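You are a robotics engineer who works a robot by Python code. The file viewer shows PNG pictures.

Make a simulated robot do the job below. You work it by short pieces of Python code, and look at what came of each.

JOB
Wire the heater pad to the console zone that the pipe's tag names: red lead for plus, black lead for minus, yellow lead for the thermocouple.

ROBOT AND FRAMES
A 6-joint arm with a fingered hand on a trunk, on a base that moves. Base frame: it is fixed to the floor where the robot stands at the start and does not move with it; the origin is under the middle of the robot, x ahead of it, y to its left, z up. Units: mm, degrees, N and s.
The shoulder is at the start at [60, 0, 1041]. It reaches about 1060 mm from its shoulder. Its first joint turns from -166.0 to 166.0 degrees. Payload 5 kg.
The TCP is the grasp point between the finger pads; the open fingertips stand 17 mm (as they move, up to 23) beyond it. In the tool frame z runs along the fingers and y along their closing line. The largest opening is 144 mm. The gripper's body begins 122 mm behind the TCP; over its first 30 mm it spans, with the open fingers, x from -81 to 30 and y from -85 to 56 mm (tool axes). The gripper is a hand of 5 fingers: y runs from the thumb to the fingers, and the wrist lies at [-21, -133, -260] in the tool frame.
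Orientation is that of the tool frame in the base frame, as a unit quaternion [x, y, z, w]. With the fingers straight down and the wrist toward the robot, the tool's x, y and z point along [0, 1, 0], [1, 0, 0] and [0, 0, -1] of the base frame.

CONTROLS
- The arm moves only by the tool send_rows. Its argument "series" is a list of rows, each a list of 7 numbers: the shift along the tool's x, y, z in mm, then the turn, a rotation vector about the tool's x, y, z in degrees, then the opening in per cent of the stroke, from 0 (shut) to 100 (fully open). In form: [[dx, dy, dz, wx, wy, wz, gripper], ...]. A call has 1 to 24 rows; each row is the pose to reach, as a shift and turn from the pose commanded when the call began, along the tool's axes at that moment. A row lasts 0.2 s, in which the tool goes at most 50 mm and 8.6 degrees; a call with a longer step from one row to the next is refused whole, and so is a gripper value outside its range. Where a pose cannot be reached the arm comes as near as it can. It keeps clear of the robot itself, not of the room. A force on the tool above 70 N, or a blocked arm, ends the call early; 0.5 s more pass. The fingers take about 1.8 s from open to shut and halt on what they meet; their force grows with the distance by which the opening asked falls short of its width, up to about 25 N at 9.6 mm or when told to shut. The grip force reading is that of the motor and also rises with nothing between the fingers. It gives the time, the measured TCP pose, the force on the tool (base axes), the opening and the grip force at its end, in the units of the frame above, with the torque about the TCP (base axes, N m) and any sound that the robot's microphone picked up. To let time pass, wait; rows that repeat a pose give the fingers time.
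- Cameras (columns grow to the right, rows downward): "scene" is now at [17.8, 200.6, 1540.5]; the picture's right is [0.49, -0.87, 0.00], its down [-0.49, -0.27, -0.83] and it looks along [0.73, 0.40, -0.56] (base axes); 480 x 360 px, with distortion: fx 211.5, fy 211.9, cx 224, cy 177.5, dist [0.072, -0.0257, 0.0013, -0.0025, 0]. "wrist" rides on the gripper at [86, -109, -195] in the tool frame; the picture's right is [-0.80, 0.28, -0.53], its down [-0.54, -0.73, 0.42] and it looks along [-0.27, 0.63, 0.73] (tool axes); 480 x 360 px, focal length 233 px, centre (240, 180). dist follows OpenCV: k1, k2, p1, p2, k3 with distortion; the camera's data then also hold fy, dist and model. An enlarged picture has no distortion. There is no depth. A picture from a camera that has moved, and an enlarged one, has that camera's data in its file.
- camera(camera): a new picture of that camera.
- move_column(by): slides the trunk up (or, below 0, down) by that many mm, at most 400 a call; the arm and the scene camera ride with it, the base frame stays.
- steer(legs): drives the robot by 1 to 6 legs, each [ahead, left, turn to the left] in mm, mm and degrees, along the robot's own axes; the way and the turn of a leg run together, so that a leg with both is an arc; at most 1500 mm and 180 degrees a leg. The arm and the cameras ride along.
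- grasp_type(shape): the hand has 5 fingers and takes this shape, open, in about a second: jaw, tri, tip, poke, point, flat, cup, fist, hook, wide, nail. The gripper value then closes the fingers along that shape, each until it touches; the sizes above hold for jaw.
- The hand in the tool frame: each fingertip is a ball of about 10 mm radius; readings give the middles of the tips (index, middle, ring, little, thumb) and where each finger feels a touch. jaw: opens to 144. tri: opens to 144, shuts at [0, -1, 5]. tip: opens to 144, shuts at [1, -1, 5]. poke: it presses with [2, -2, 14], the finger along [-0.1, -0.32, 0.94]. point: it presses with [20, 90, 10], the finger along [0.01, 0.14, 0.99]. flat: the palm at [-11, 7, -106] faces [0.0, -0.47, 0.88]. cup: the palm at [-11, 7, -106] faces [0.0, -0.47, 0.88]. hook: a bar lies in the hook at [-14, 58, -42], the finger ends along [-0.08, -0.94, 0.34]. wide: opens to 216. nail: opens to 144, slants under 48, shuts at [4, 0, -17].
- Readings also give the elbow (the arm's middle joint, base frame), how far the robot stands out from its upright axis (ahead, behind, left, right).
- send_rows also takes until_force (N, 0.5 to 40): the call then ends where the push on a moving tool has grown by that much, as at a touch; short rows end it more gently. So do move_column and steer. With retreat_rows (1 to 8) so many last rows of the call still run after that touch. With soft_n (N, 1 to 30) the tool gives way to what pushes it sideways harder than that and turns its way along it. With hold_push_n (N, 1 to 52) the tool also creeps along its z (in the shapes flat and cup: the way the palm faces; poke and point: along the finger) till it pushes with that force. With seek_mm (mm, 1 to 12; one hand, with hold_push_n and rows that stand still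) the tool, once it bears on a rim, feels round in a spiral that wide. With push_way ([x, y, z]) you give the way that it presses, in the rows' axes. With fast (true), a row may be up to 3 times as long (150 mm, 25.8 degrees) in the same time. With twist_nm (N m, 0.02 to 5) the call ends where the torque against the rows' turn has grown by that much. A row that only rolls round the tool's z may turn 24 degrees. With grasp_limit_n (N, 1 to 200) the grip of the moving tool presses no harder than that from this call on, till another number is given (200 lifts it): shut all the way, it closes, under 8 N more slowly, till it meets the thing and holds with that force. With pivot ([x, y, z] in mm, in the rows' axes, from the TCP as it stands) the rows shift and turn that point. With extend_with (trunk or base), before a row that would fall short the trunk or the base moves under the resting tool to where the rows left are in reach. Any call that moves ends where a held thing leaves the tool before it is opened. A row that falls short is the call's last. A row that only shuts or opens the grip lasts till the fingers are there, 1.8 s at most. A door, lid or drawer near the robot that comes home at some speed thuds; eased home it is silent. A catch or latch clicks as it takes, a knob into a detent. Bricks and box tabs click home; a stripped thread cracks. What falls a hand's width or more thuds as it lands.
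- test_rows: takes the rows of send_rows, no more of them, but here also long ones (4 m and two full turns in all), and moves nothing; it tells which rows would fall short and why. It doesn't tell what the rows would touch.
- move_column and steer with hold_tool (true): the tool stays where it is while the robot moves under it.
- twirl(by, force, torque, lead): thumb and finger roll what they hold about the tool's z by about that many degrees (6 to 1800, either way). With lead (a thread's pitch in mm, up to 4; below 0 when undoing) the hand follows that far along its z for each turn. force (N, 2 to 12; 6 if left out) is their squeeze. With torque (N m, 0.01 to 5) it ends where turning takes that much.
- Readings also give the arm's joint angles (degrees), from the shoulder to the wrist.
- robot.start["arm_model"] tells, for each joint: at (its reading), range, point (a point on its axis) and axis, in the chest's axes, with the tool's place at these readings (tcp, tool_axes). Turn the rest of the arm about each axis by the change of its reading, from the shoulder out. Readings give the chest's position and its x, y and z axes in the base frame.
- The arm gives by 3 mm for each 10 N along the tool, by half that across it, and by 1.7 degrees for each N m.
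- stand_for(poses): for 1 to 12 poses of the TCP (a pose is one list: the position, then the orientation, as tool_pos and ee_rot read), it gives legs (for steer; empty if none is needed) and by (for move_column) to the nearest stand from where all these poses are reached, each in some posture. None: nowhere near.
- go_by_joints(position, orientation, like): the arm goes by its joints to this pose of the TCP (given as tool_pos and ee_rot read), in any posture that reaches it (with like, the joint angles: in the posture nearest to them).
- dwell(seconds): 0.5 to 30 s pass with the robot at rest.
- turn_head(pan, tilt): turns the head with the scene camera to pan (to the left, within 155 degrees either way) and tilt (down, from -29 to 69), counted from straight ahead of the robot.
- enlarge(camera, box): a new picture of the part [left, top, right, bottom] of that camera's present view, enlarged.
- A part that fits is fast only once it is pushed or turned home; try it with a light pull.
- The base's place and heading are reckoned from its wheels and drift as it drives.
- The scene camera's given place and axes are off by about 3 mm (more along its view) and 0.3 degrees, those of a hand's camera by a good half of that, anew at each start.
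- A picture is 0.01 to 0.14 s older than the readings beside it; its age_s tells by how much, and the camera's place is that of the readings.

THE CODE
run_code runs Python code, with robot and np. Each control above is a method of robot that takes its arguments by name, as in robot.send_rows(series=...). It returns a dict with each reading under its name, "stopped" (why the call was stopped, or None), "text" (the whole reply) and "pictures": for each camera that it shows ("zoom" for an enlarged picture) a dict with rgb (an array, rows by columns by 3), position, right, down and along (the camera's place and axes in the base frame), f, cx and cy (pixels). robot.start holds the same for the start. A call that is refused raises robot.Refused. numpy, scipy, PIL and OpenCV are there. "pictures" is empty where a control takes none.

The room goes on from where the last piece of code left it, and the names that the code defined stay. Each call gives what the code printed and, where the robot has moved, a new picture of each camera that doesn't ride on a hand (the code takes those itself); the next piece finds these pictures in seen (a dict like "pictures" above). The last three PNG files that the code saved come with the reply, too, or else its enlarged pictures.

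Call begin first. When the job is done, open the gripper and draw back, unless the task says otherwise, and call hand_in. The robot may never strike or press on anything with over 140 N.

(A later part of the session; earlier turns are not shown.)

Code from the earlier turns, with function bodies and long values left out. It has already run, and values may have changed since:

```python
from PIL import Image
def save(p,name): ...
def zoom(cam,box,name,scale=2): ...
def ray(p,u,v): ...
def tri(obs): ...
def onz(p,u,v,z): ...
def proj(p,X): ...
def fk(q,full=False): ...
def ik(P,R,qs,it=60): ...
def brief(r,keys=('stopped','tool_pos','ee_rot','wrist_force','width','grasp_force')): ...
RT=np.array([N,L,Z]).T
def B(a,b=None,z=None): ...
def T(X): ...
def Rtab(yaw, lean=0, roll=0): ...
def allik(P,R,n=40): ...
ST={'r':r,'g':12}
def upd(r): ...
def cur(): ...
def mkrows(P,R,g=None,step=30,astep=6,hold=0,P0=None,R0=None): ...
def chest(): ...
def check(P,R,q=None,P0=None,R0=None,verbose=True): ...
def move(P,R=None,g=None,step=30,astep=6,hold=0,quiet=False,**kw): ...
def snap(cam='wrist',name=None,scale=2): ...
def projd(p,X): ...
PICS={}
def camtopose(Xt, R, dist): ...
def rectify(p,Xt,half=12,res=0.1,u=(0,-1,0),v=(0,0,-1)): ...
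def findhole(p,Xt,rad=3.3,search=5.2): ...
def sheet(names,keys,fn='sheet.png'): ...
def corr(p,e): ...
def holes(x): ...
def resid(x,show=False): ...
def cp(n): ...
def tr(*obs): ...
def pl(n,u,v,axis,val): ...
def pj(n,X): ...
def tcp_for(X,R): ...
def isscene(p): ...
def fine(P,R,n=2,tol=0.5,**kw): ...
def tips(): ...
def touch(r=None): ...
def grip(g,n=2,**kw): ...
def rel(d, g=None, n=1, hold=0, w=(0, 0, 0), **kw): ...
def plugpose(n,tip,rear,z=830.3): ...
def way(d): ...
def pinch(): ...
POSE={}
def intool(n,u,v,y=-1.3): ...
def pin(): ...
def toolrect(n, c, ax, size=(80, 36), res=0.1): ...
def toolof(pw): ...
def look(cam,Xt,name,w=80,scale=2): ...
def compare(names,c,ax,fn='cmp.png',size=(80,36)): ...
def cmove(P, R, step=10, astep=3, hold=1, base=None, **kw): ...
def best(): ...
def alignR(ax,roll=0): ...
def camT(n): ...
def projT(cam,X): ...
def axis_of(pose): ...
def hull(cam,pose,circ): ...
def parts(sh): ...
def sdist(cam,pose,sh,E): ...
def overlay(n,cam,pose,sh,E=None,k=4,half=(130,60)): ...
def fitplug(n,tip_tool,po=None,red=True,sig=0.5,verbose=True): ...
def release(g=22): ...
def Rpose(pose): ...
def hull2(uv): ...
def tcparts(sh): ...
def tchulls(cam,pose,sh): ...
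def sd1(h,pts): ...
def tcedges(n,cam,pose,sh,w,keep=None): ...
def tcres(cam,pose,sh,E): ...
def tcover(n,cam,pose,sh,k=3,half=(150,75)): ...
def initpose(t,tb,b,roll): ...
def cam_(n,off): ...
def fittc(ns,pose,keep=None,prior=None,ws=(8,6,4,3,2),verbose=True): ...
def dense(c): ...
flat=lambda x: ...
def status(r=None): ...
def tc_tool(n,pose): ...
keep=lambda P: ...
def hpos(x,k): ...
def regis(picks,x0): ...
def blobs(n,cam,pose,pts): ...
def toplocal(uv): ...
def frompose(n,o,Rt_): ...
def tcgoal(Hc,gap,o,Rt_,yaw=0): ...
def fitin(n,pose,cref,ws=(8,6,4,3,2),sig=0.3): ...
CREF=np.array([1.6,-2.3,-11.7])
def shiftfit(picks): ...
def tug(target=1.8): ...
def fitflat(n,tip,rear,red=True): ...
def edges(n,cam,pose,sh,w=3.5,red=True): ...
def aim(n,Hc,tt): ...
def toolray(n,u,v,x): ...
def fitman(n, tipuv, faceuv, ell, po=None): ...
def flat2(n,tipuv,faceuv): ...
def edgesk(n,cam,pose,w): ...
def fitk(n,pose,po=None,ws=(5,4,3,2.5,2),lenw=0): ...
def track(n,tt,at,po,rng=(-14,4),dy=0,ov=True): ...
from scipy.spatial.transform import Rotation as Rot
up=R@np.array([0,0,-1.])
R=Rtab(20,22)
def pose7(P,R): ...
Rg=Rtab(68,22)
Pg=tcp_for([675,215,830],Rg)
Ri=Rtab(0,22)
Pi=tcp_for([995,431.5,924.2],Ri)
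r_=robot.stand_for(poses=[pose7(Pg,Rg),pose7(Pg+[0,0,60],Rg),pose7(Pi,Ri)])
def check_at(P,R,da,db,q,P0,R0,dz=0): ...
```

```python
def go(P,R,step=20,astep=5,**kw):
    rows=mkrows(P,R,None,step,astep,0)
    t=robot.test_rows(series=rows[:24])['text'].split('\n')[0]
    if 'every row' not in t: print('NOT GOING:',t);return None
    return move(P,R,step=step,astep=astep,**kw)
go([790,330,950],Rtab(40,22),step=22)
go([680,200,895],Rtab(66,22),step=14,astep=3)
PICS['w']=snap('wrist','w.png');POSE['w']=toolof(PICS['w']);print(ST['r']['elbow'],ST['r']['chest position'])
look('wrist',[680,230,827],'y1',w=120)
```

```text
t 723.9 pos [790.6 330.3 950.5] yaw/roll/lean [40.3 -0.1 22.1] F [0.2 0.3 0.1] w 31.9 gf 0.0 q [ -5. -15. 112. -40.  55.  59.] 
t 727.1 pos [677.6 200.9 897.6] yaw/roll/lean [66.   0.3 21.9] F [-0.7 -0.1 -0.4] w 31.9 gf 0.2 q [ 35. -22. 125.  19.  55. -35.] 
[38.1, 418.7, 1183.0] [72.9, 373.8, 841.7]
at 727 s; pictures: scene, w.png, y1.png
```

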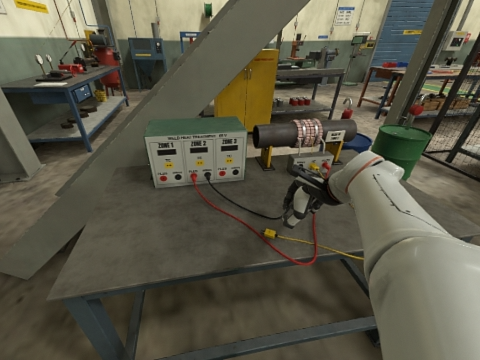

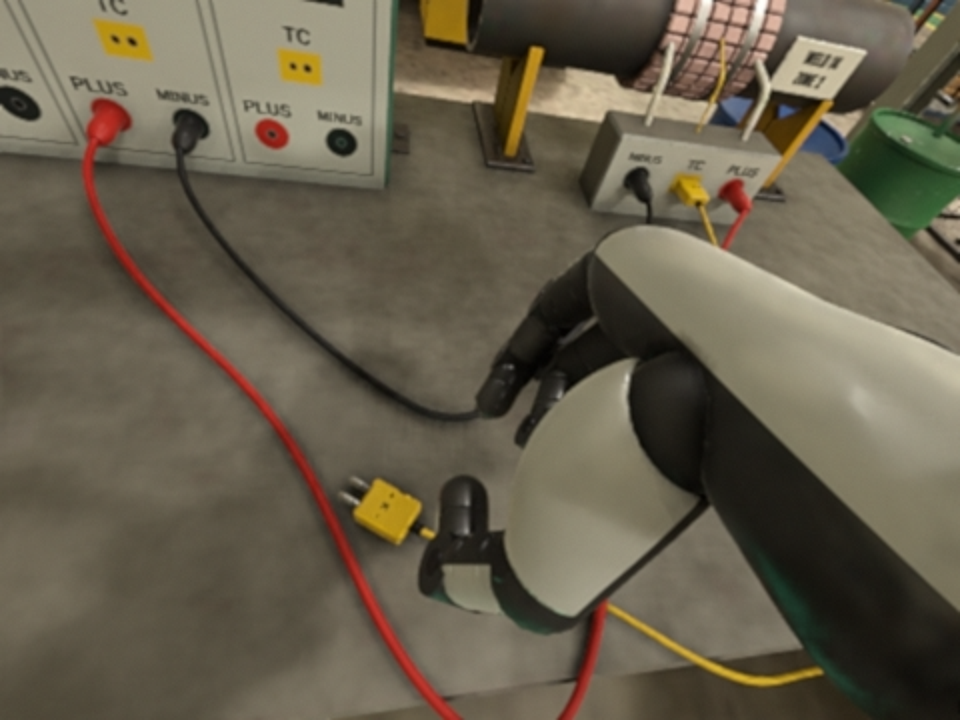

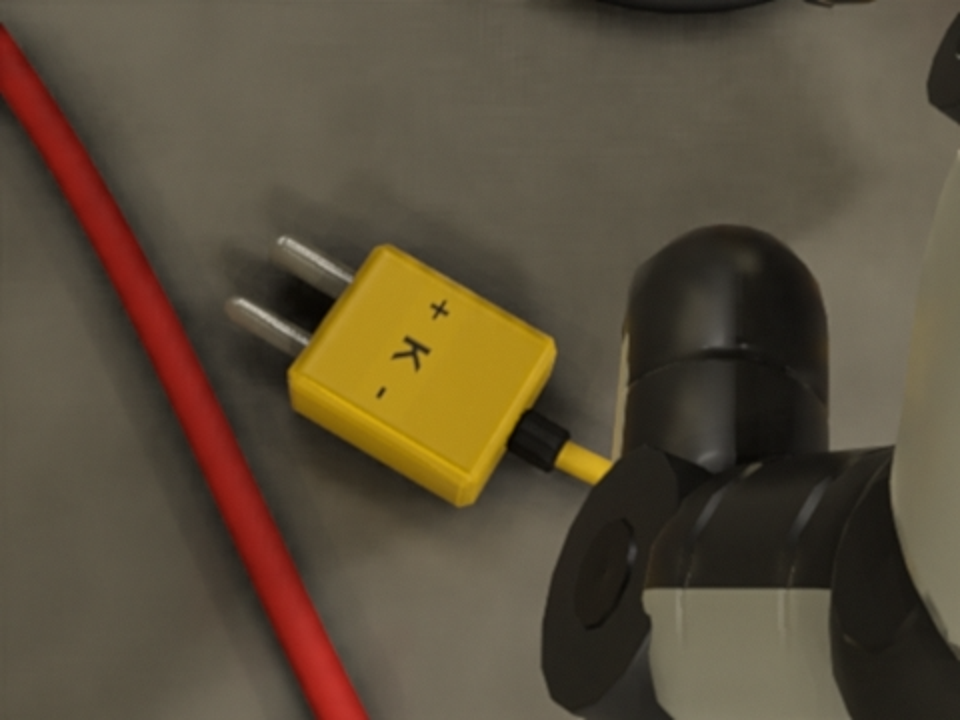

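```python
t1=pl('y1',277,247,2,826.7);t2=pl('y1',230,305,2,826.7);b_=pl('y1',520,430,2,826.7)
pose0=initpose(t1,t2,b_,0);print(pose0)
pose,ov=fittc(['y1'],pose0,prior=flat);Image.fromarray(ov).save('o.png')
Rp=Rpose(pose);Xg=pose[:3]-17*Rp[:,0];print('pinch',Xg)
for uv in [(150,320),(205,430),(250,530),(300,640),(340,715)]: print(Rp.T@(pl('y1',*uv,2,823.5)-Xg))
for uv in [(385,630),(420,685),(450,715)]: print(Rp.T@(pl('w',*uv,2,823.5)-Xg))
```

```text
[685.  248.2 826.7  56.7   0.    0. ]
pose [686.6 249.9 825.9  56.3  -0.1   0. ] rms 0.18 [311]
pinch [677.2 235.7 825.9]
[40.3 12.8 -2.3]
[23.7 21.9 -2.4]
[10.  30.1 -2.4]
[-4.4 38.6 -2.5]
[-14.5  43.8  -2.5]
[-31.7  52.5  -2.5]
[-60.2  64.6  -2.6]
[-79.6  68.4  -2.6]
at 727 s; pictures: o.png
```

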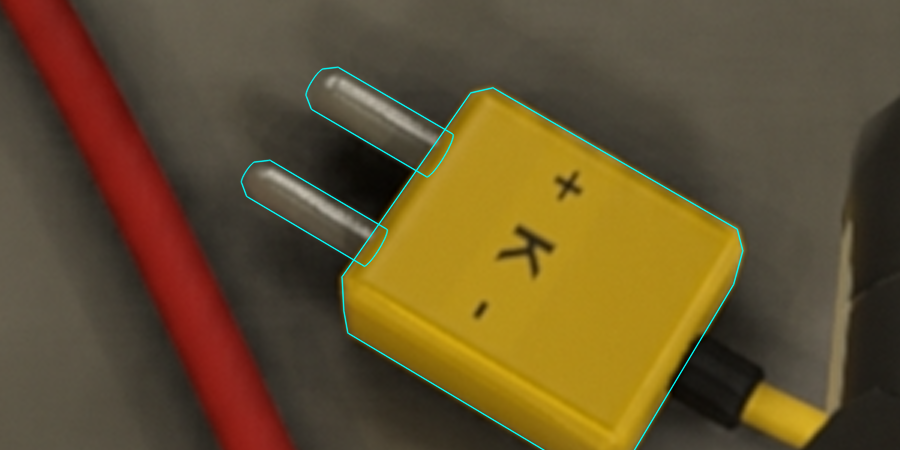

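```python
rel([0,0,15],n=1)
upd(robot.grasp_type(shape='poke'));grip(0,2);BC=np.array(ST['r']['fingertips'][0])
R=Rtab(62,18)
X0=Xg+Rp@np.array([-32,31,0]);X0[2]=831;print(X0)
go(X0+[0,0,25]-R@BC,R,step=10)
cmove(X0+[0,0,10]-R@BC,R,step=5,until_force=2.5)
look('scene',X0,'s1',w=50)
PICS['w']=snap('wrist','w.png');POSE['w']=toolof(PICS['w']);p,Rr=POSE['w'];print(p+Rr@BC,ST['r']['elbow'])
```

```text
t 727.8 pos [679.1 200.3 911.3] yaw/roll/lean [65.9  0.1 21.9] F [ 0.2  0.7 -1. ] w 31.9 gf 0.0 q [ 35. -22. 123.  18.  57. -34.] 
t 730.0 pos [679.1 200.3 911.1] yaw/roll/lean [66.   0.3 21.9] F [ 0.1 -0.1  0.1] w 0.0 gf 0.0 q [ 35. -22. 123.  18.  57. -34.] 
[2.5, 1.0, 5.3] [7.7, -3.4, -58.2]
[]
[633.7 226.2 831. ]
NOT GOING: would fall short: row 2, 3, 4, 5, 6, 7, 8 (row 2: the arm would meet the robot's body; short by 7.0 mm and 1.0 degrees; no clear posture reaches the last pose from here; it does with the base 0.0 mm ahead and 100.0 to the left; it does with the tool turned by [2.0, 14.0, 5.0] degrees about the base axes; with extend_with the robot looks for a place from which the rows are in reach)
t 731.2 pos [672.4 203.1 900.6] yaw/roll/lean [65.4  0.  21.3] F [ 0.7 -0.2  0.2] w 0.0 gf 0.1 q [ 35. -24. 126.  18.  55. -33.] 
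  !! out of reach, approached as far as the arm can: row 4 (row 4: the arm would meet the robot's body; short by 6.0 mm and 0.0 degrees)
[674.2 207.  896.2] [26.6, 420.9, 1183.1]
at 731 s; pictures: scene, s1.png, w.png
```

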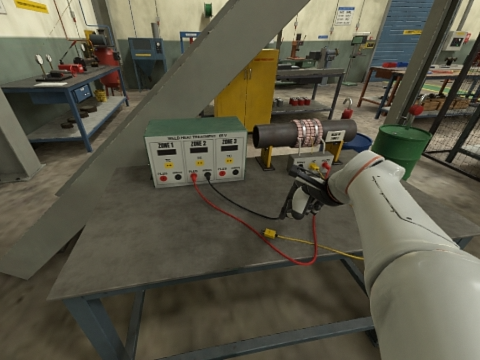

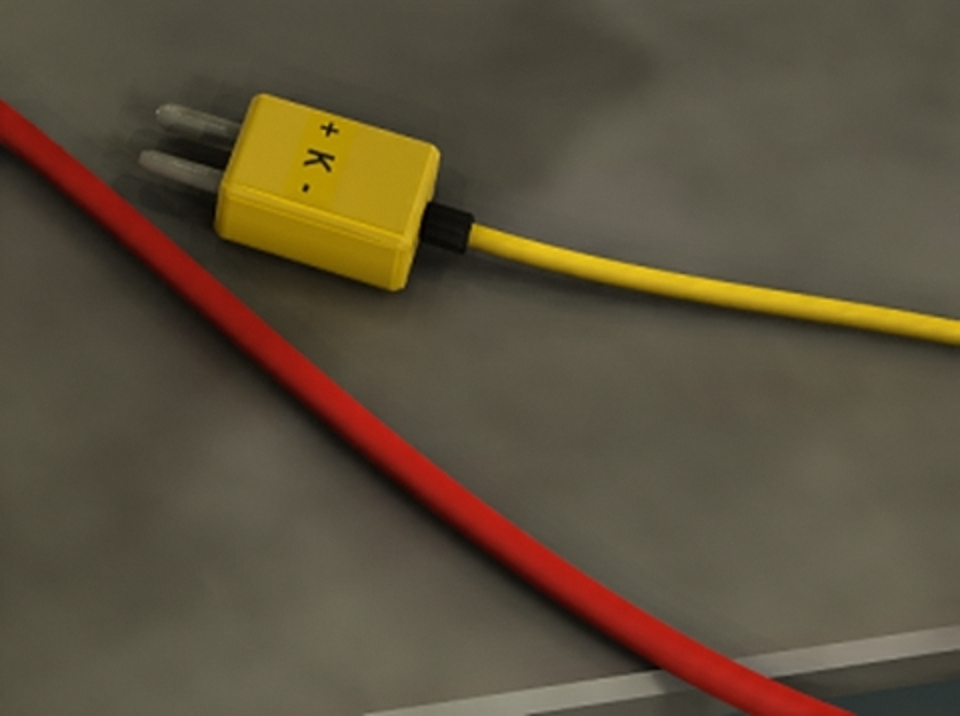

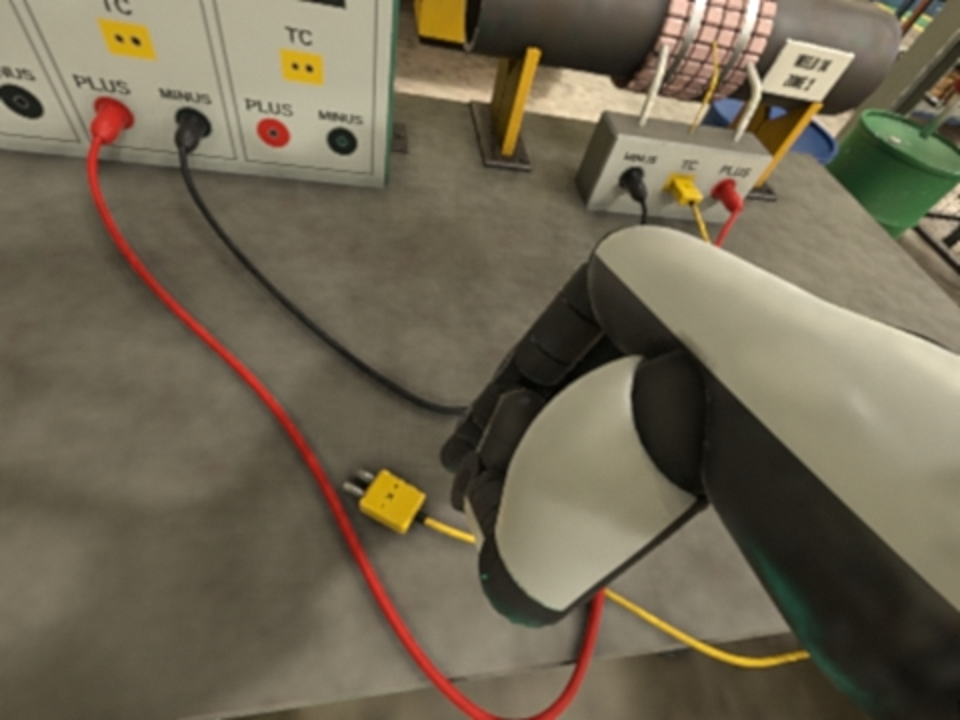

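```python
rel([25,0,0],n=2)
r=upd(robot.move_column(by=160,hold_tool=True));status();print(r['elbow'],r['chest position'],r['stopped'])
for R in (Rtab(62,18),Rtab(62,15,12)):
    for X_ in (X0,X0+Rp@np.array([25,38,0])):
        check(X_-R@BC,R);print(robot.test_rows(series=mkrows(X_-R@BC,R,None,20,5,0))['text'].split('\n')[0])
```

```text
t 732.1 pos [696.9 206.  900.9] yaw/roll/lean [65.5  0.2 21.4] F [ 0.2 -0.8  0.6] w 0.0 gf 0.1 q [ 32. -20. 123.  17.  53. -30.] 
t 735.0 pos [697.2 205.5 900.8] yaw/roll/lean [65.5  0.1 21.5] F [-0.  -0.3  0. ] w 0.0 gf 0.0 q [ 32. -10. 138.  48.  31. -54.] 
[104.7, 398.1, 1355.1] [71.6, 373.4, 1001.1] None
path ok False end q [ 31.2 -16.5 147.   66.8  19.8 -67.7] max step 1.3
would fall short: row 4, 5 (row 4: joint 3 at its end (1 is at the shoulder); short by 20.0 mm and 1.0 degrees; no clear posture reaches the last pose from here; it does with the base 0.0 mm ahead and 100.0 to the left; it does with the tool turned by [2.0, 14.0, 5.0] degrees about the base axes; with extend_with the robot looks for a place from which the rows are in reach)
path ok False end q [ 24.1 -27.9 147.   49.4  17.  -42.9] max step 3.0
would fall short: row 4, 5, 6, 7 (row 4: joint 3 at its end (1 is at the shoulder); short by 18.0 mm and 1.0 degrees; no clear posture reaches the last pose from here; it does with the base -71.0 mm ahead and 71.0 to the left; it does with the tool turned by [2.0, 14.0, 5.0] degrees about the base axes; with extend_with the robot looks for a place from which the rows are in reach)
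path ok True end q [ 28.2  -9.9 143.1  23.8  27.6 -26.7] max step 1.4
every row is in reach
path ok False end q [ 22.1 -15.9 147.   18.4  26.  -15.4] max step 2.1
would fall short: row 7 (row 7: joint 3 at its end (1 is at the shoulder); short by 18.0 mm and 2.0 degrees; the last pose is in reach with the trunk moved by -50.0 mm; with extend_with the robot looks for a place from which the rows are in reach)
at 735 s; pictures: scene
```

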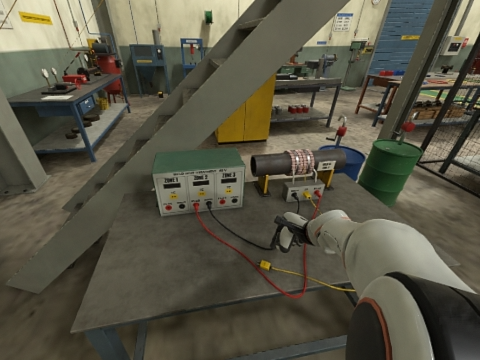

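```python
r=upd(robot.move_column(by=-80,hold_tool=True));status();print(r['elbow'],r['chest position'],r['stopped'])
for R in (Rtab(62,8,22),Rtab(45,8,20),Rtab(30,10,10)):
    for X_ in (X0,X0+Rp@np.array([25,38,0])):
        check(X_-R@BC,R);print(robot.test_rows(series=mkrows(X_-R@BC,R,None,20,5,0))['text'].split('\n')[0][:150])
Rg=Rtab(56,22);check(tcp_for(Xg+[0,0,4],Rg),Rg)
```

```text
t 736.9 pos [696.4 205.3 901.9] yaw/roll/lean [65.5 -0.  21.5] F [ 0.3 -0.1  0.3] w 0.0 gf 0.1 q [ 32. -17. 132.  29.  41. -38.] 
[68.2, 406.7, 1272.0] [73.2, 373.4, 924.7] None
path ok True end q [ 23.1 -10.4 128.4  -7.4  54.2  -9.7] max step 2.4
every row is in reach
path ok True end q [ 17.5 -15.8 133.1  -9.6  54.3  -2.8] max step 2.5
every row is in reach
path ok True end q [ 20.4 -14.5 132.2 -15.3  51.2  16. ] max step 3.5
every row is in reach
path ok True end q [ 14.1 -19.7 136.6 -18.5  52.6  23.5] max step 3.9
every row is in reach
path ok True end q [ 11.9 -22.5 140.6 -34.9  45.6  55.3] max step 5.5
every row is in reach
path ok True end q [  3.6 -27.1 143.9 -39.5  50.7  63.2] max step 6.2
every row is in reach
path ok True end q [ 23.9 -18.  146.7  43.   17.2 -29.1] max step 1.5
at 737 s; pictures: scene
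```

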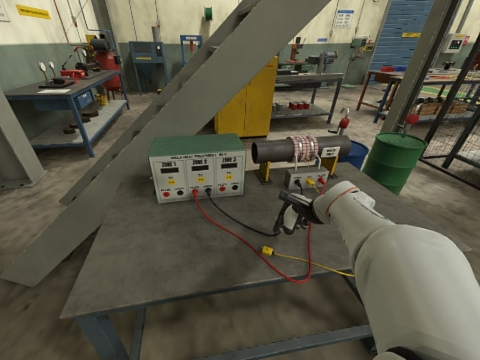

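```python
R=Rtab(62,8,22)
go(X0+[10,0,45]-R@BC,R,step=10,astep=4)
go(X0+[0,0,20]-R@BC,R,step=8)
cmove(X0+[0,0,10]-R@BC,R,step=5,until_force=2.5)
look('scene',X0,'s1',w=50)
PICS['w']=snap('wrist','w.png');POSE['w']=toolof(PICS['w']);p,Rr=POSE['w'];print(p+Rr@BC,X0,ST['r']['elbow'])
```

```text
t 738.6 pos [643.8 222.9 880.3] yaw/roll/lean [61.7 22.   7.9] F [0.7 0.3 0. ] w 0.0 gf 0.0 q [ 23. -11. 122. -11.  62. -10.] 
t 739.8 pos [630.6 221.2 855.4] yaw/roll/lean [61.7 22.1  7.9] F [ 0.2 -0.6  0.2] w 0.0 gf 0.1 q [ 24. -12. 126.  -9.  58. -11.] 
t 740.6 pos [632.9 225.8 846.9] yaw/roll/lean [62.2 22.2  7.9] F [-0.9  0.4  0.7] w 0.0 gf 0.0 q [ 23. -11. 127.  -8.  57. -10.] 
[635.4 227.9 841.5] [633.7 226.2 831. ] [100.0, 394.6, 1279.0]
at 741 s; pictures: scene, s1.png, w.png
```

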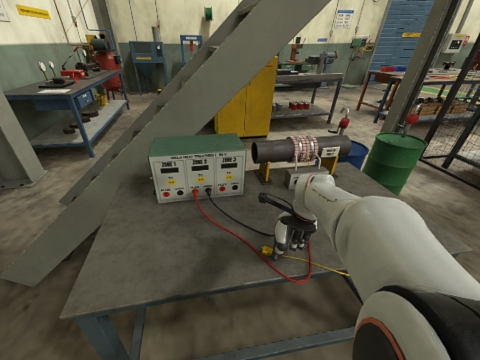

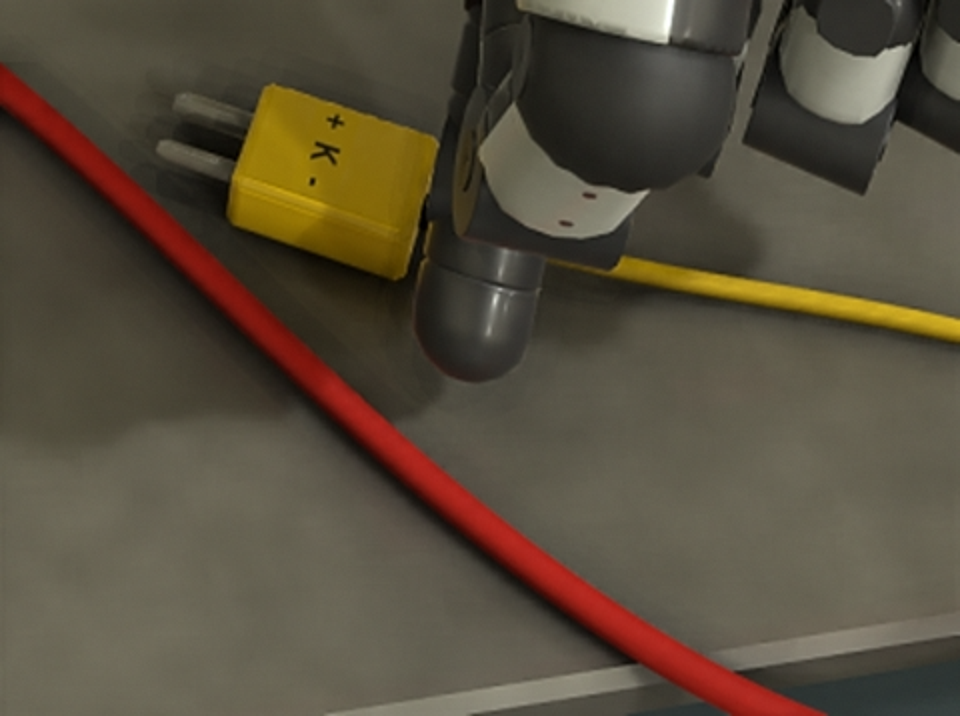

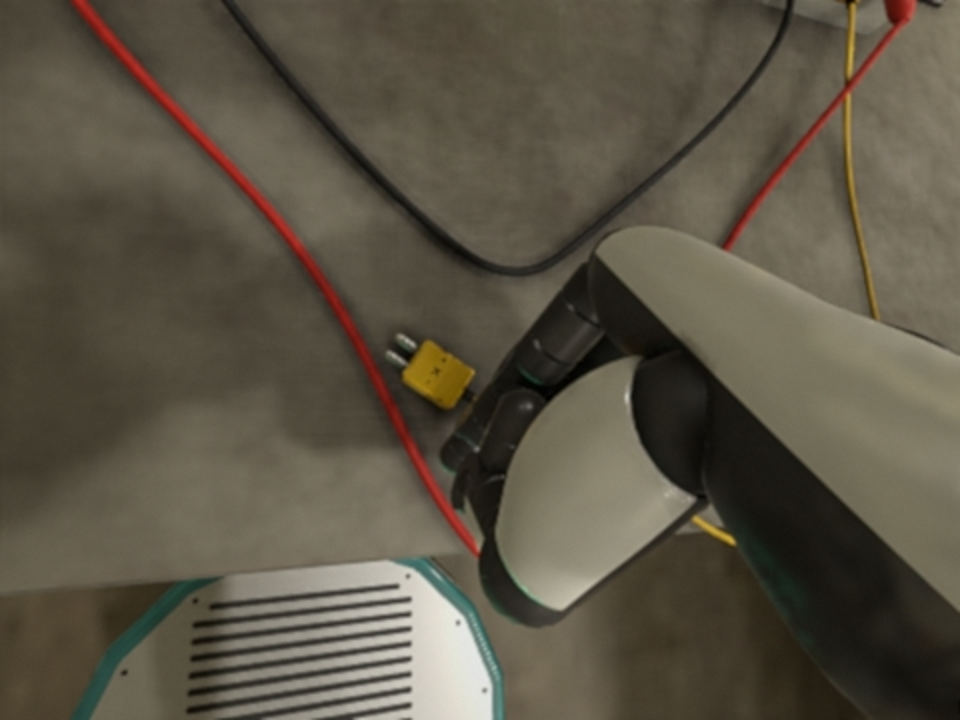

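```python
r=rel([0,0,-14],n=10,until_force=2);p,Rr=cur();print(p+Rr@BC)
rel([0,0,1.0],n=1)
r=rel([-9,38,0],n=10,until_force=3)
r=rel([12,28,0],n=8,until_force=3)
rel([5,-5,0],n=1)
rel([10,-15,45],n=4)
PICS['w']=snap('wrist','w.png');POSE['w']=toolof(PICS['w']);look('scene',X0,'s1',w=80)
```

```text
t 743.4 pos [634.9 225.9 834.7] yaw/roll/lean [62.4 22.1  7.8] F [ 0.1 -0.6 -0.4] w 0.0 gf 0.0 q [ 23. -10. 128.  -8.  54. -10.] STOP:stopped in row 10: the force on the tool changed by as much as was asked; the commanded pose now lies on the row's line, as far along as the tool got
[635.6 229.2 829.8]
t 744.1 pos [634.5 225.5 835.8] yaw/roll/lean [62.4 22.1  7.8] F [0.1 0.8 0.1] w 0.0 gf 0.0 q [ 23. -10. 128.  -8.  55. -10.] 
t 746.5 pos [625.1 264.3 836.3] yaw/roll/lean [62.2 22.   7.9] F [ 0.1 -0.5  0.8] w 0.0 gf 0.0 q [ 18. -14. 131. -10.  54.  -3.] 
t 748.6 pos [636.5 290.8 836.5] yaw/roll/lean [62.2 22.   7.9] F [-0.2  0.4  2. ] w 0.0 gf 0.1 q [ 12. -13. 131. -11.  54.   3.] 
t 749.4 pos [642.2 285.  836.2] yaw/roll/lean [62.2 22.2  7.9] F [-0.7  0.9 -0.4] w 0.0 gf 0.0 q [ 13. -12. 130. -11.  54.   2.] 
t 750.8 pos [651.5 270.7 882.2] yaw/roll/lean [62.4 22.1  7.8] F [-0.3 -0.3  0.2] w 0.0 gf 0.0 q [ 15. -12. 123. -13.  62.  -2.]
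at 751 s; pictures: scene, w.png, s1.png
```

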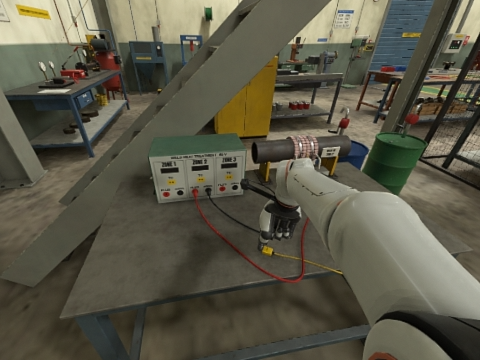

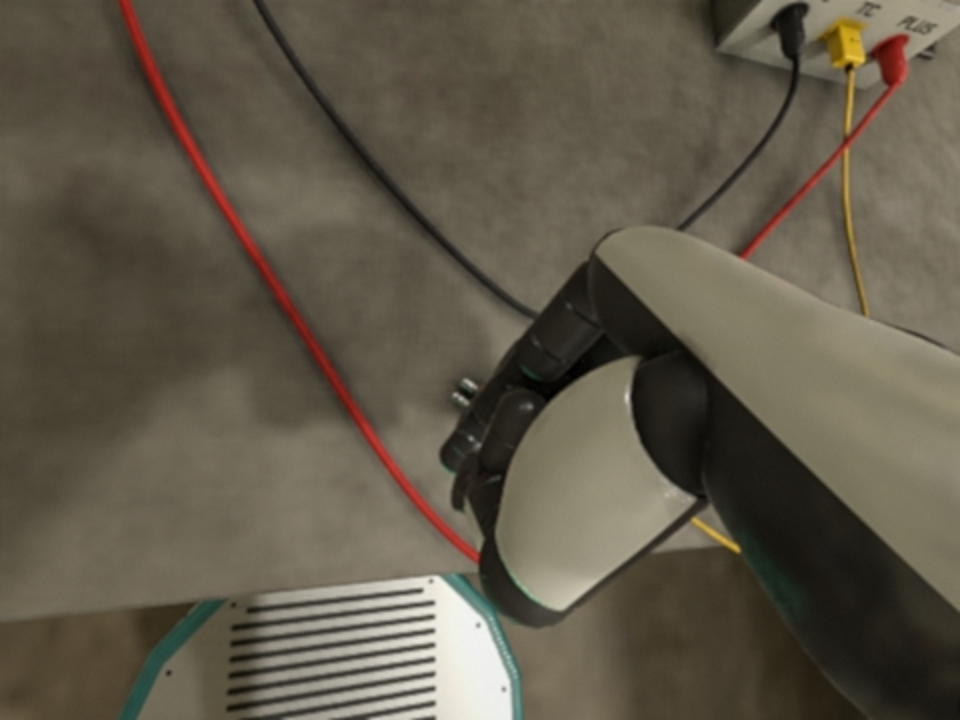

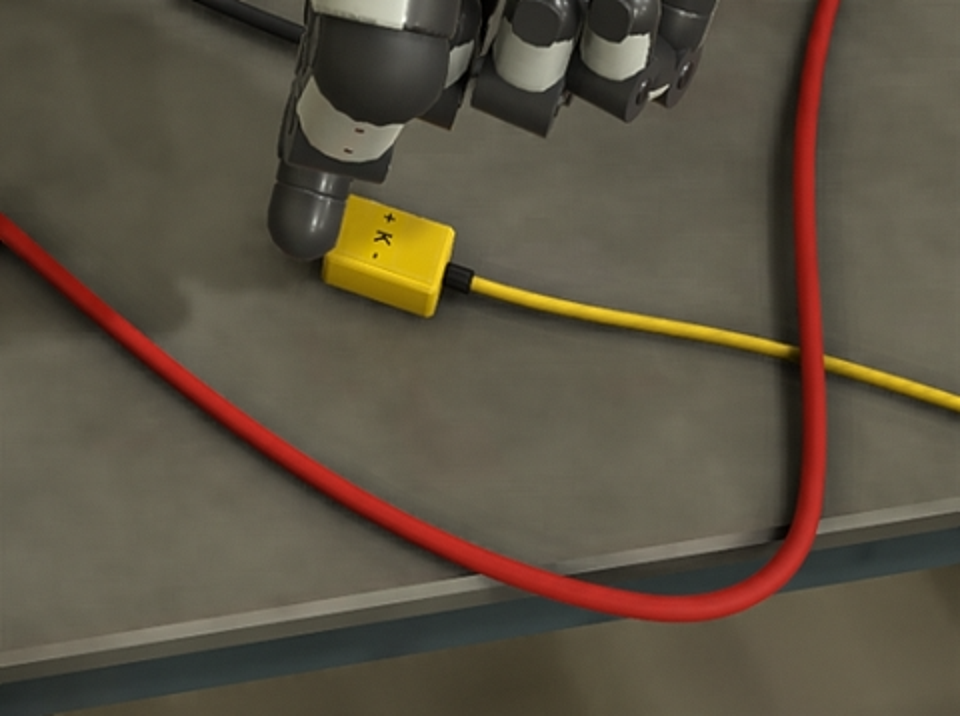

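```python
rel([45,-40,10],n=4)
upd(robot.grasp_type(shape='nail'));grip(24,2)
r=upd(robot.move_column(by=-55,hold_tool=True));status();print(r['elbow'],r['chest position'],r['stopped'])
PO=np.array([3,-0.8,-16.]);Rg=Rtab(56,22)
for dz in (60,35,16,2):
    P=tcp_for(Xg+[0,0,dz],Rg);check(P,Rg);print(robot.test_rows(series=mkrows(P,Rg,None,20,5,0))['text'].split('\n')[0][:170])
```

```text
t 751.9 pos [698.  231.7 890.3] yaw/roll/lean [62.3 22.3  7.9] F [ 0.2 -0.2 -0.4] w 0.0 gf 0.0 q [ 19.  -4. 113. -12.  64.  -7.] 
t 755.6 pos [697.6 231.9 890.4] yaw/roll/lean [62.4 22.1  7.8] F [ 0.1 -0.1 -0.1] w 33.8 gf 0.2 q [ 19.  -4. 114. -12.  64.  -7.] 
[3.0, 26.5, -16.3] [3.0, -27.9, -17.5]
[]
t 757.2 pos [697.9 231.5 890.1] yaw/roll/lean [62.4 22.1  7.8] F [0.3 0.1 0.3] w 33.9 gf 0.0 q [ 19.  -5. 108. -16.  73.  -9.] 
[135.6, 395.5, 1227.0] [71.7, 374.0, 870.3] None
path ok True end q [ 23.9 -27.1 136.5  12.1  36.2  -6.3] max step 2.1
every row is in reach
path ok True end q [ 23.9 -25.7 139.2  16.1  31.9  -8.3] max step 2.5
every row is in reach
path ok True end q [ 23.9 -24.4 141.1  19.8  28.5 -10.6] max step 3.1
every row is in reach
path ok True end q [ 23.9 -23.2 142.4  23.1  26.  -12.8] max step 3.8
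every row is in reach
at 757 s; pictures: scene
```

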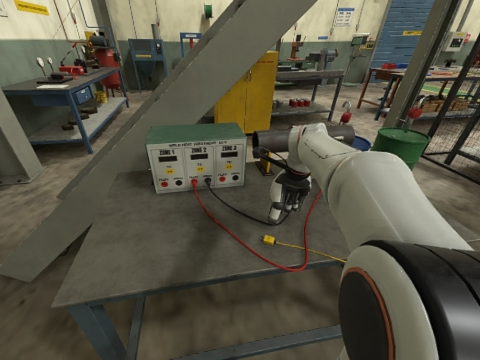

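```python
go(tcp_for(Xg+[0,0,38],Rg),Rg,step=10,astep=4)
cmove(tcp_for(Xg+[0,0,20],Rg),Rg,step=5,until_force=2.5)
look('wrist',Xg+Rp@np.array([6,0,0]),'y2',w=100)
pose,ov=fittc(['y2'],pose,prior=flat);Image.fromarray(ov).save('o.png')
Rp=Rpose(pose);Xg=pose[:3]-17*Rp[:,0];p,Rr=POSE['y2'];print('pinch goal',Xg,'now',p+Rr@PO,pin(),Rp.T@(p+Rr@PO-Xg))
look('scene',Xg,'s1',w=60)
```

```text
t 759.1 pos [678.9 236.1 849.9] yaw/roll/lean [56.2  0.1 22.2] F [ 0.2 -0.5 -0.4] w 33.9 gf 0.0 q [ 25. -26. 139.  16.  33. -10.] 
t 760.3 pos [679.9 238.5 831. ] yaw/roll/lean [55.7  0.2 22.2] F [-0.7  0.8 -0.1] w 33.9 gf 0.0 q [ 24. -25. 141.  19.  30.  -9.] 
pose [686.8 249.6 826.5  56.2  -0.2   3.1] rms 0.41 [335]
pinch goal [677.4 235.4 826.6] now [677.4 235.7 845.7] [677.4 236.2 847. ] [ 0.2  1.1 19.1]
at 760 s; pictures: scene, y2.png, o.png, s1.png
```

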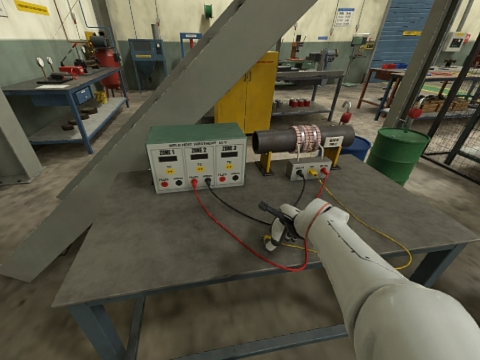

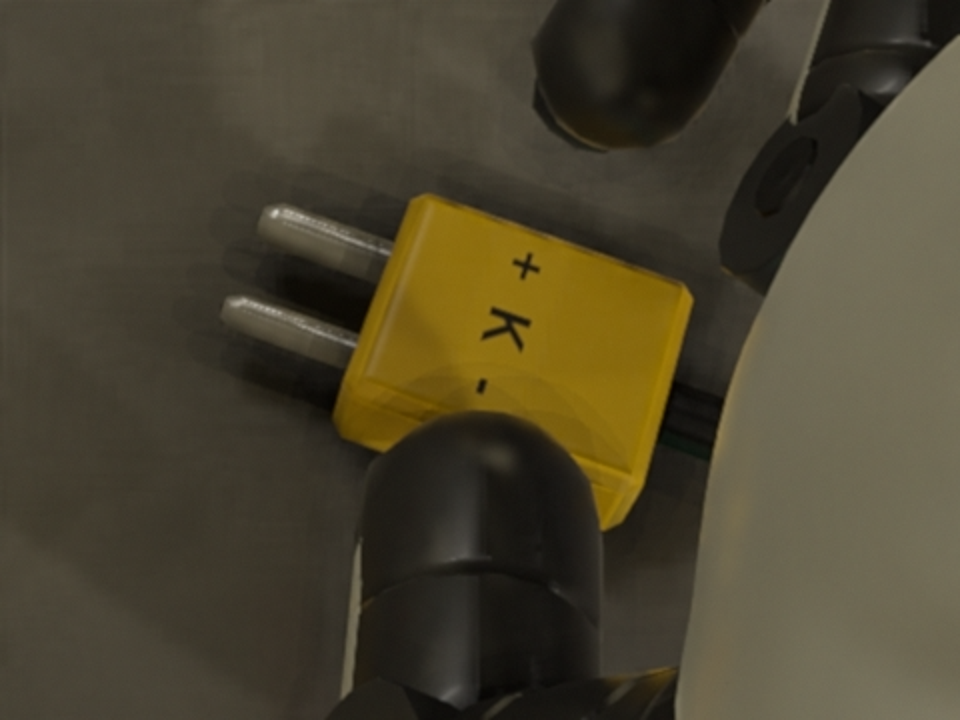

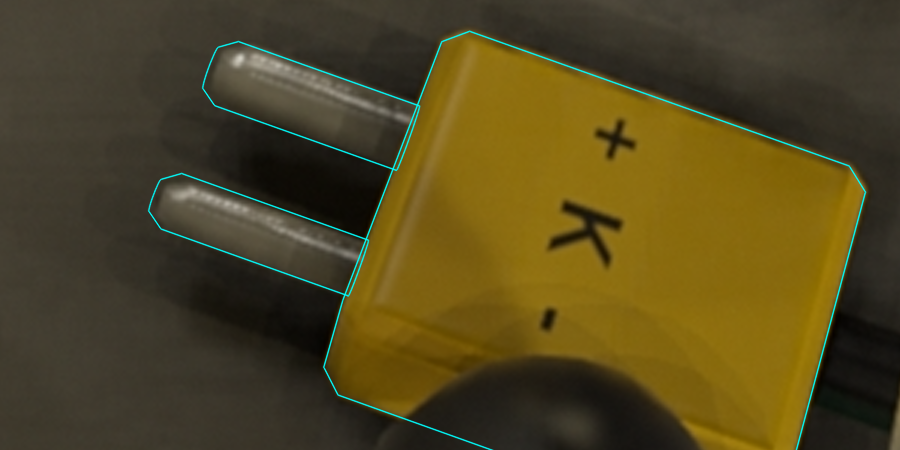

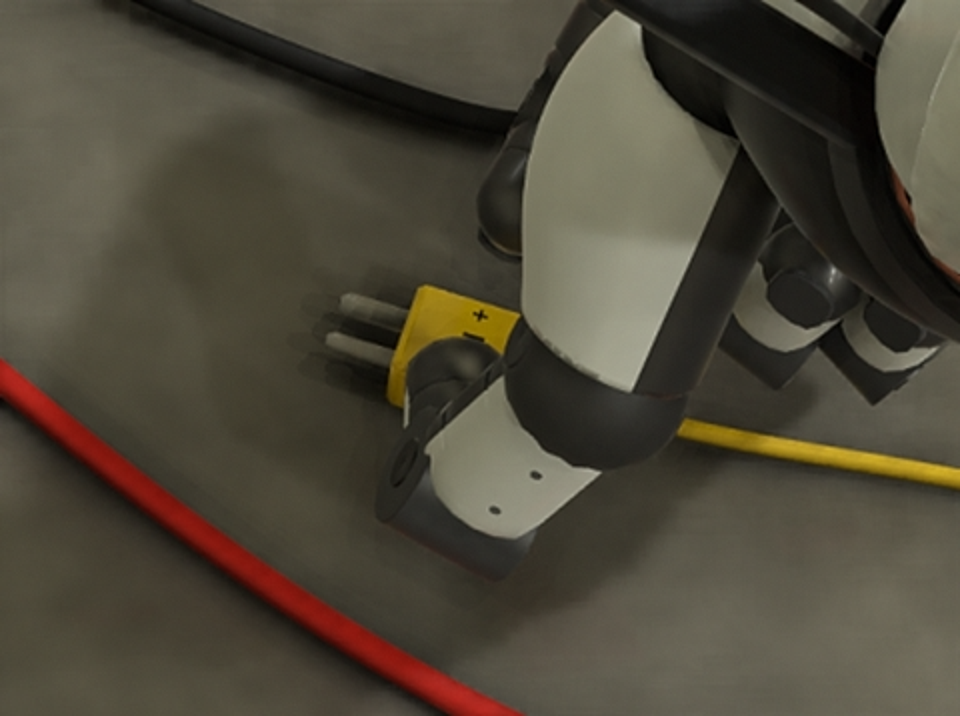

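```python
r=rel([0,0,-20],n=13,until_force=2.5);print(pin());touch()
grip(0,3,grasp_limit_n=5,hold_push_n=3,push_way=way([0,0,-1]))
p,R=cur();look('wrist',p+R@np.array([10,-1,-10]),'y3',w=90)
pose3,ov=fittc(['y3'],pose,prior=flat,keep=keep);print(tc_tool('y3',pose3))
rel([3,3,20],n=4);touch()
p,R=cur();look('wrist',p+R@np.array([10,-1,-10]),'y4',w=90)
o_,Rt_=tc_tool('y3',pose3)
pose4,o_,Rt_,ov2=fitin('y4',frompose('y4',o_,Rt_),CREF);Image.fromarray(np.vstack([ov,ov2])).save('o.png')
```

```text
t 763.3 pos [679.1 239.9 816.7] yaw/roll/lean [55.7  0.2 22. ] F [ 0.8 -0.2  1.7] w 34.0 gf 0.0 q [ 24. -24. 142.  22.  27. -12.] STOP:stopped in row 13: the force on the tool changed by as much as was asked; the commanded pose now lies on the row's line, as far along as the tool got
[676.7 237.7 832.7]
['touch: [[-3.9, 20.9, -6.3], -, -, -, -]']
t 765.0 pos [678.2 239.2 813.3] yaw/roll/lean [55.7  0.2 22. ] F [ 0.4 -0.2  1.5] w 20.9 gf 4.4 q [ 24. -24. 142.  22.  26. -12.] 
[3.7, 19.1, -15.8] [3.4, -22.9, -17.7]
['touch: [[2.6, 12.4, -14.4], -, -, -, [1.9, -14.5, -14.3]]']
pose [684.  251.  826.   58.   -0.3   0.1] rms 0.23 [282]
  in tool: front [18.1 -2.8 -6.8] centre [  3.3  -2.1 -12.9] yaw 2.6 pitchdown 22.4 roll 0.9
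(array([18.1, -2.8, -6.8]), array([[ 0.9, -0. ,  0.4],
       [-0. , -1. , -0. ],
       [ 0.4, -0. , -0.9]]))
t 766.2 pos [682.2 242.2 834.3] yaw/roll/lean [55.7  0.2 22. ] F [ 0.1 -0.1 -1.5] w 19.7 gf 2.7 q [ 23. -25. 140.  17.  30.  -7.] 
['touch: [[3.0, 11.7, -16.1], -, -, -, [3.2, -14.4, -17.7]]']
  in tool: front [18.1 -2.8 -6.8] centre [  3.3  -2.1 -12.9] yaw 2.6 pitchdown 22.4 roll 0.9
y4 pose [688.3 254.9 845.3  57.7   0.6  -0.9] dil -0.13 rms 0.41 278
  in tool: front [17.8 -2.5 -5.8] centre [  2.9  -1.9 -11.7] yaw 2.4 pitchdown 21.5 roll -0.2
at 766 s; pictures: scene, y3.png, y4.png, o.png
```

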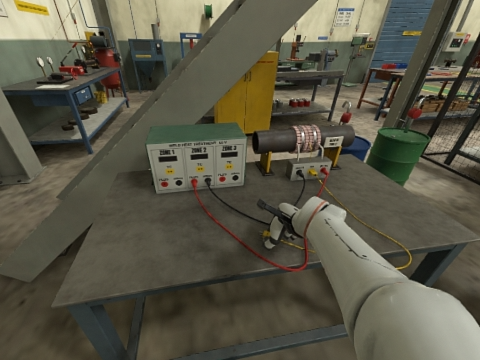

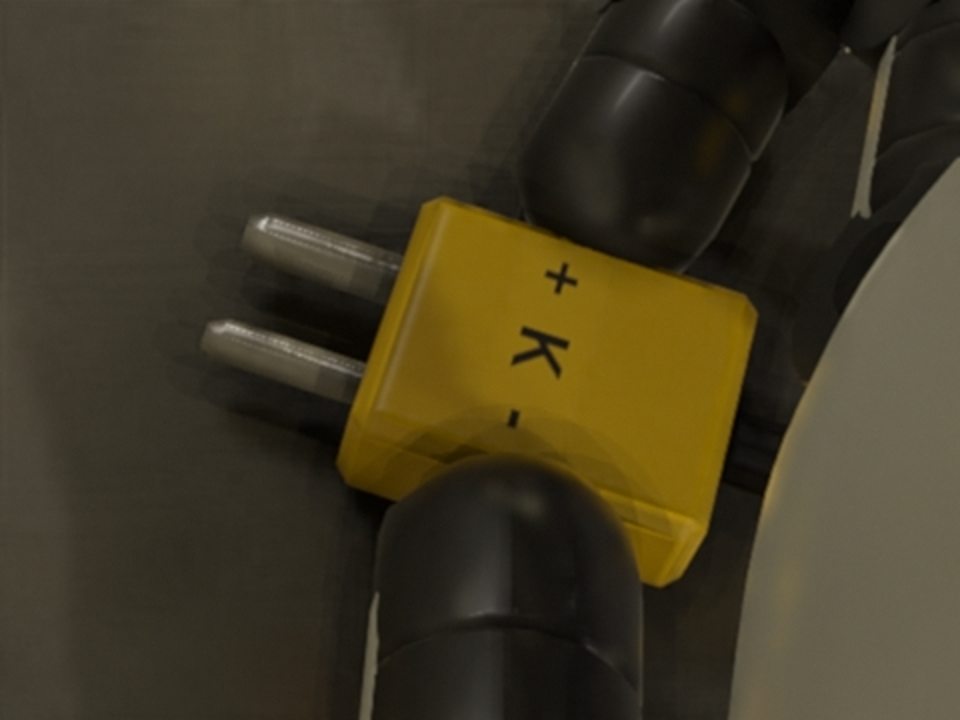

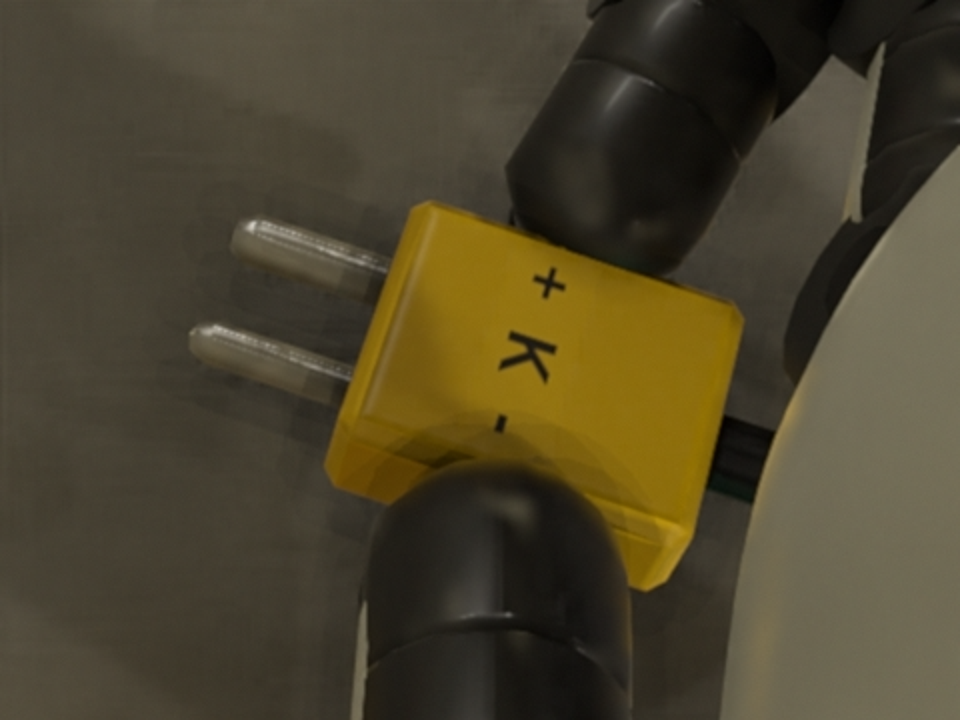

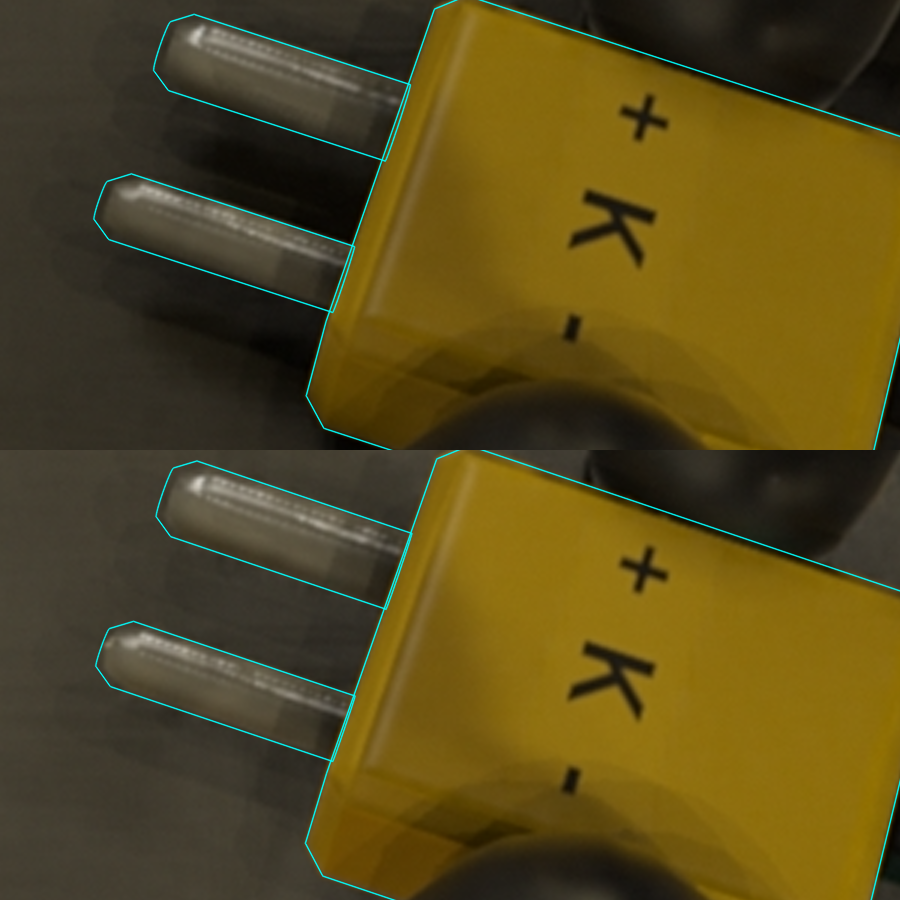

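```python
R=Rtab(50,22);go(tcp_for([760,300,868],R),R,step=12,astep=3);touch()
R=Rtab(30,22);go(tcp_for([850,400,890],R),R,step=12,astep=3);touch()
snap('scene','s.png');snap('wrist','w.png')
p,R=cur();look('wrist',p+R@np.array([10,-1,-10]),'y5',w=90)
```

```text
t 768.6 pos [763.5 302.  851.4] yaw/roll/lean [50.3 -0.2 22.2] F [-0.5 -0.6 -1. ] w 19.7 gf 3.4 q [  5. -16. 131. -20.  27.  46.] 
['touch: [[3.1, 10.3, -16.0], -, -, -, [3.6, -13.3, -18.5]]']
t 771.7 pos [853.1 402.3 873.5] yaw/roll/lean [30.  -0.  21.7] F [0.1 0.8 0.2] w 19.4 gf 3.3 q [-17.   2. 109. -59.  56.  94.] 
['touch: [[4.3, 10.6, -16.3], -, -, -, [4.8, -14.5, -17.9]]']
at 772 s; pictures: scene, s.png, w.png, y5.png
```

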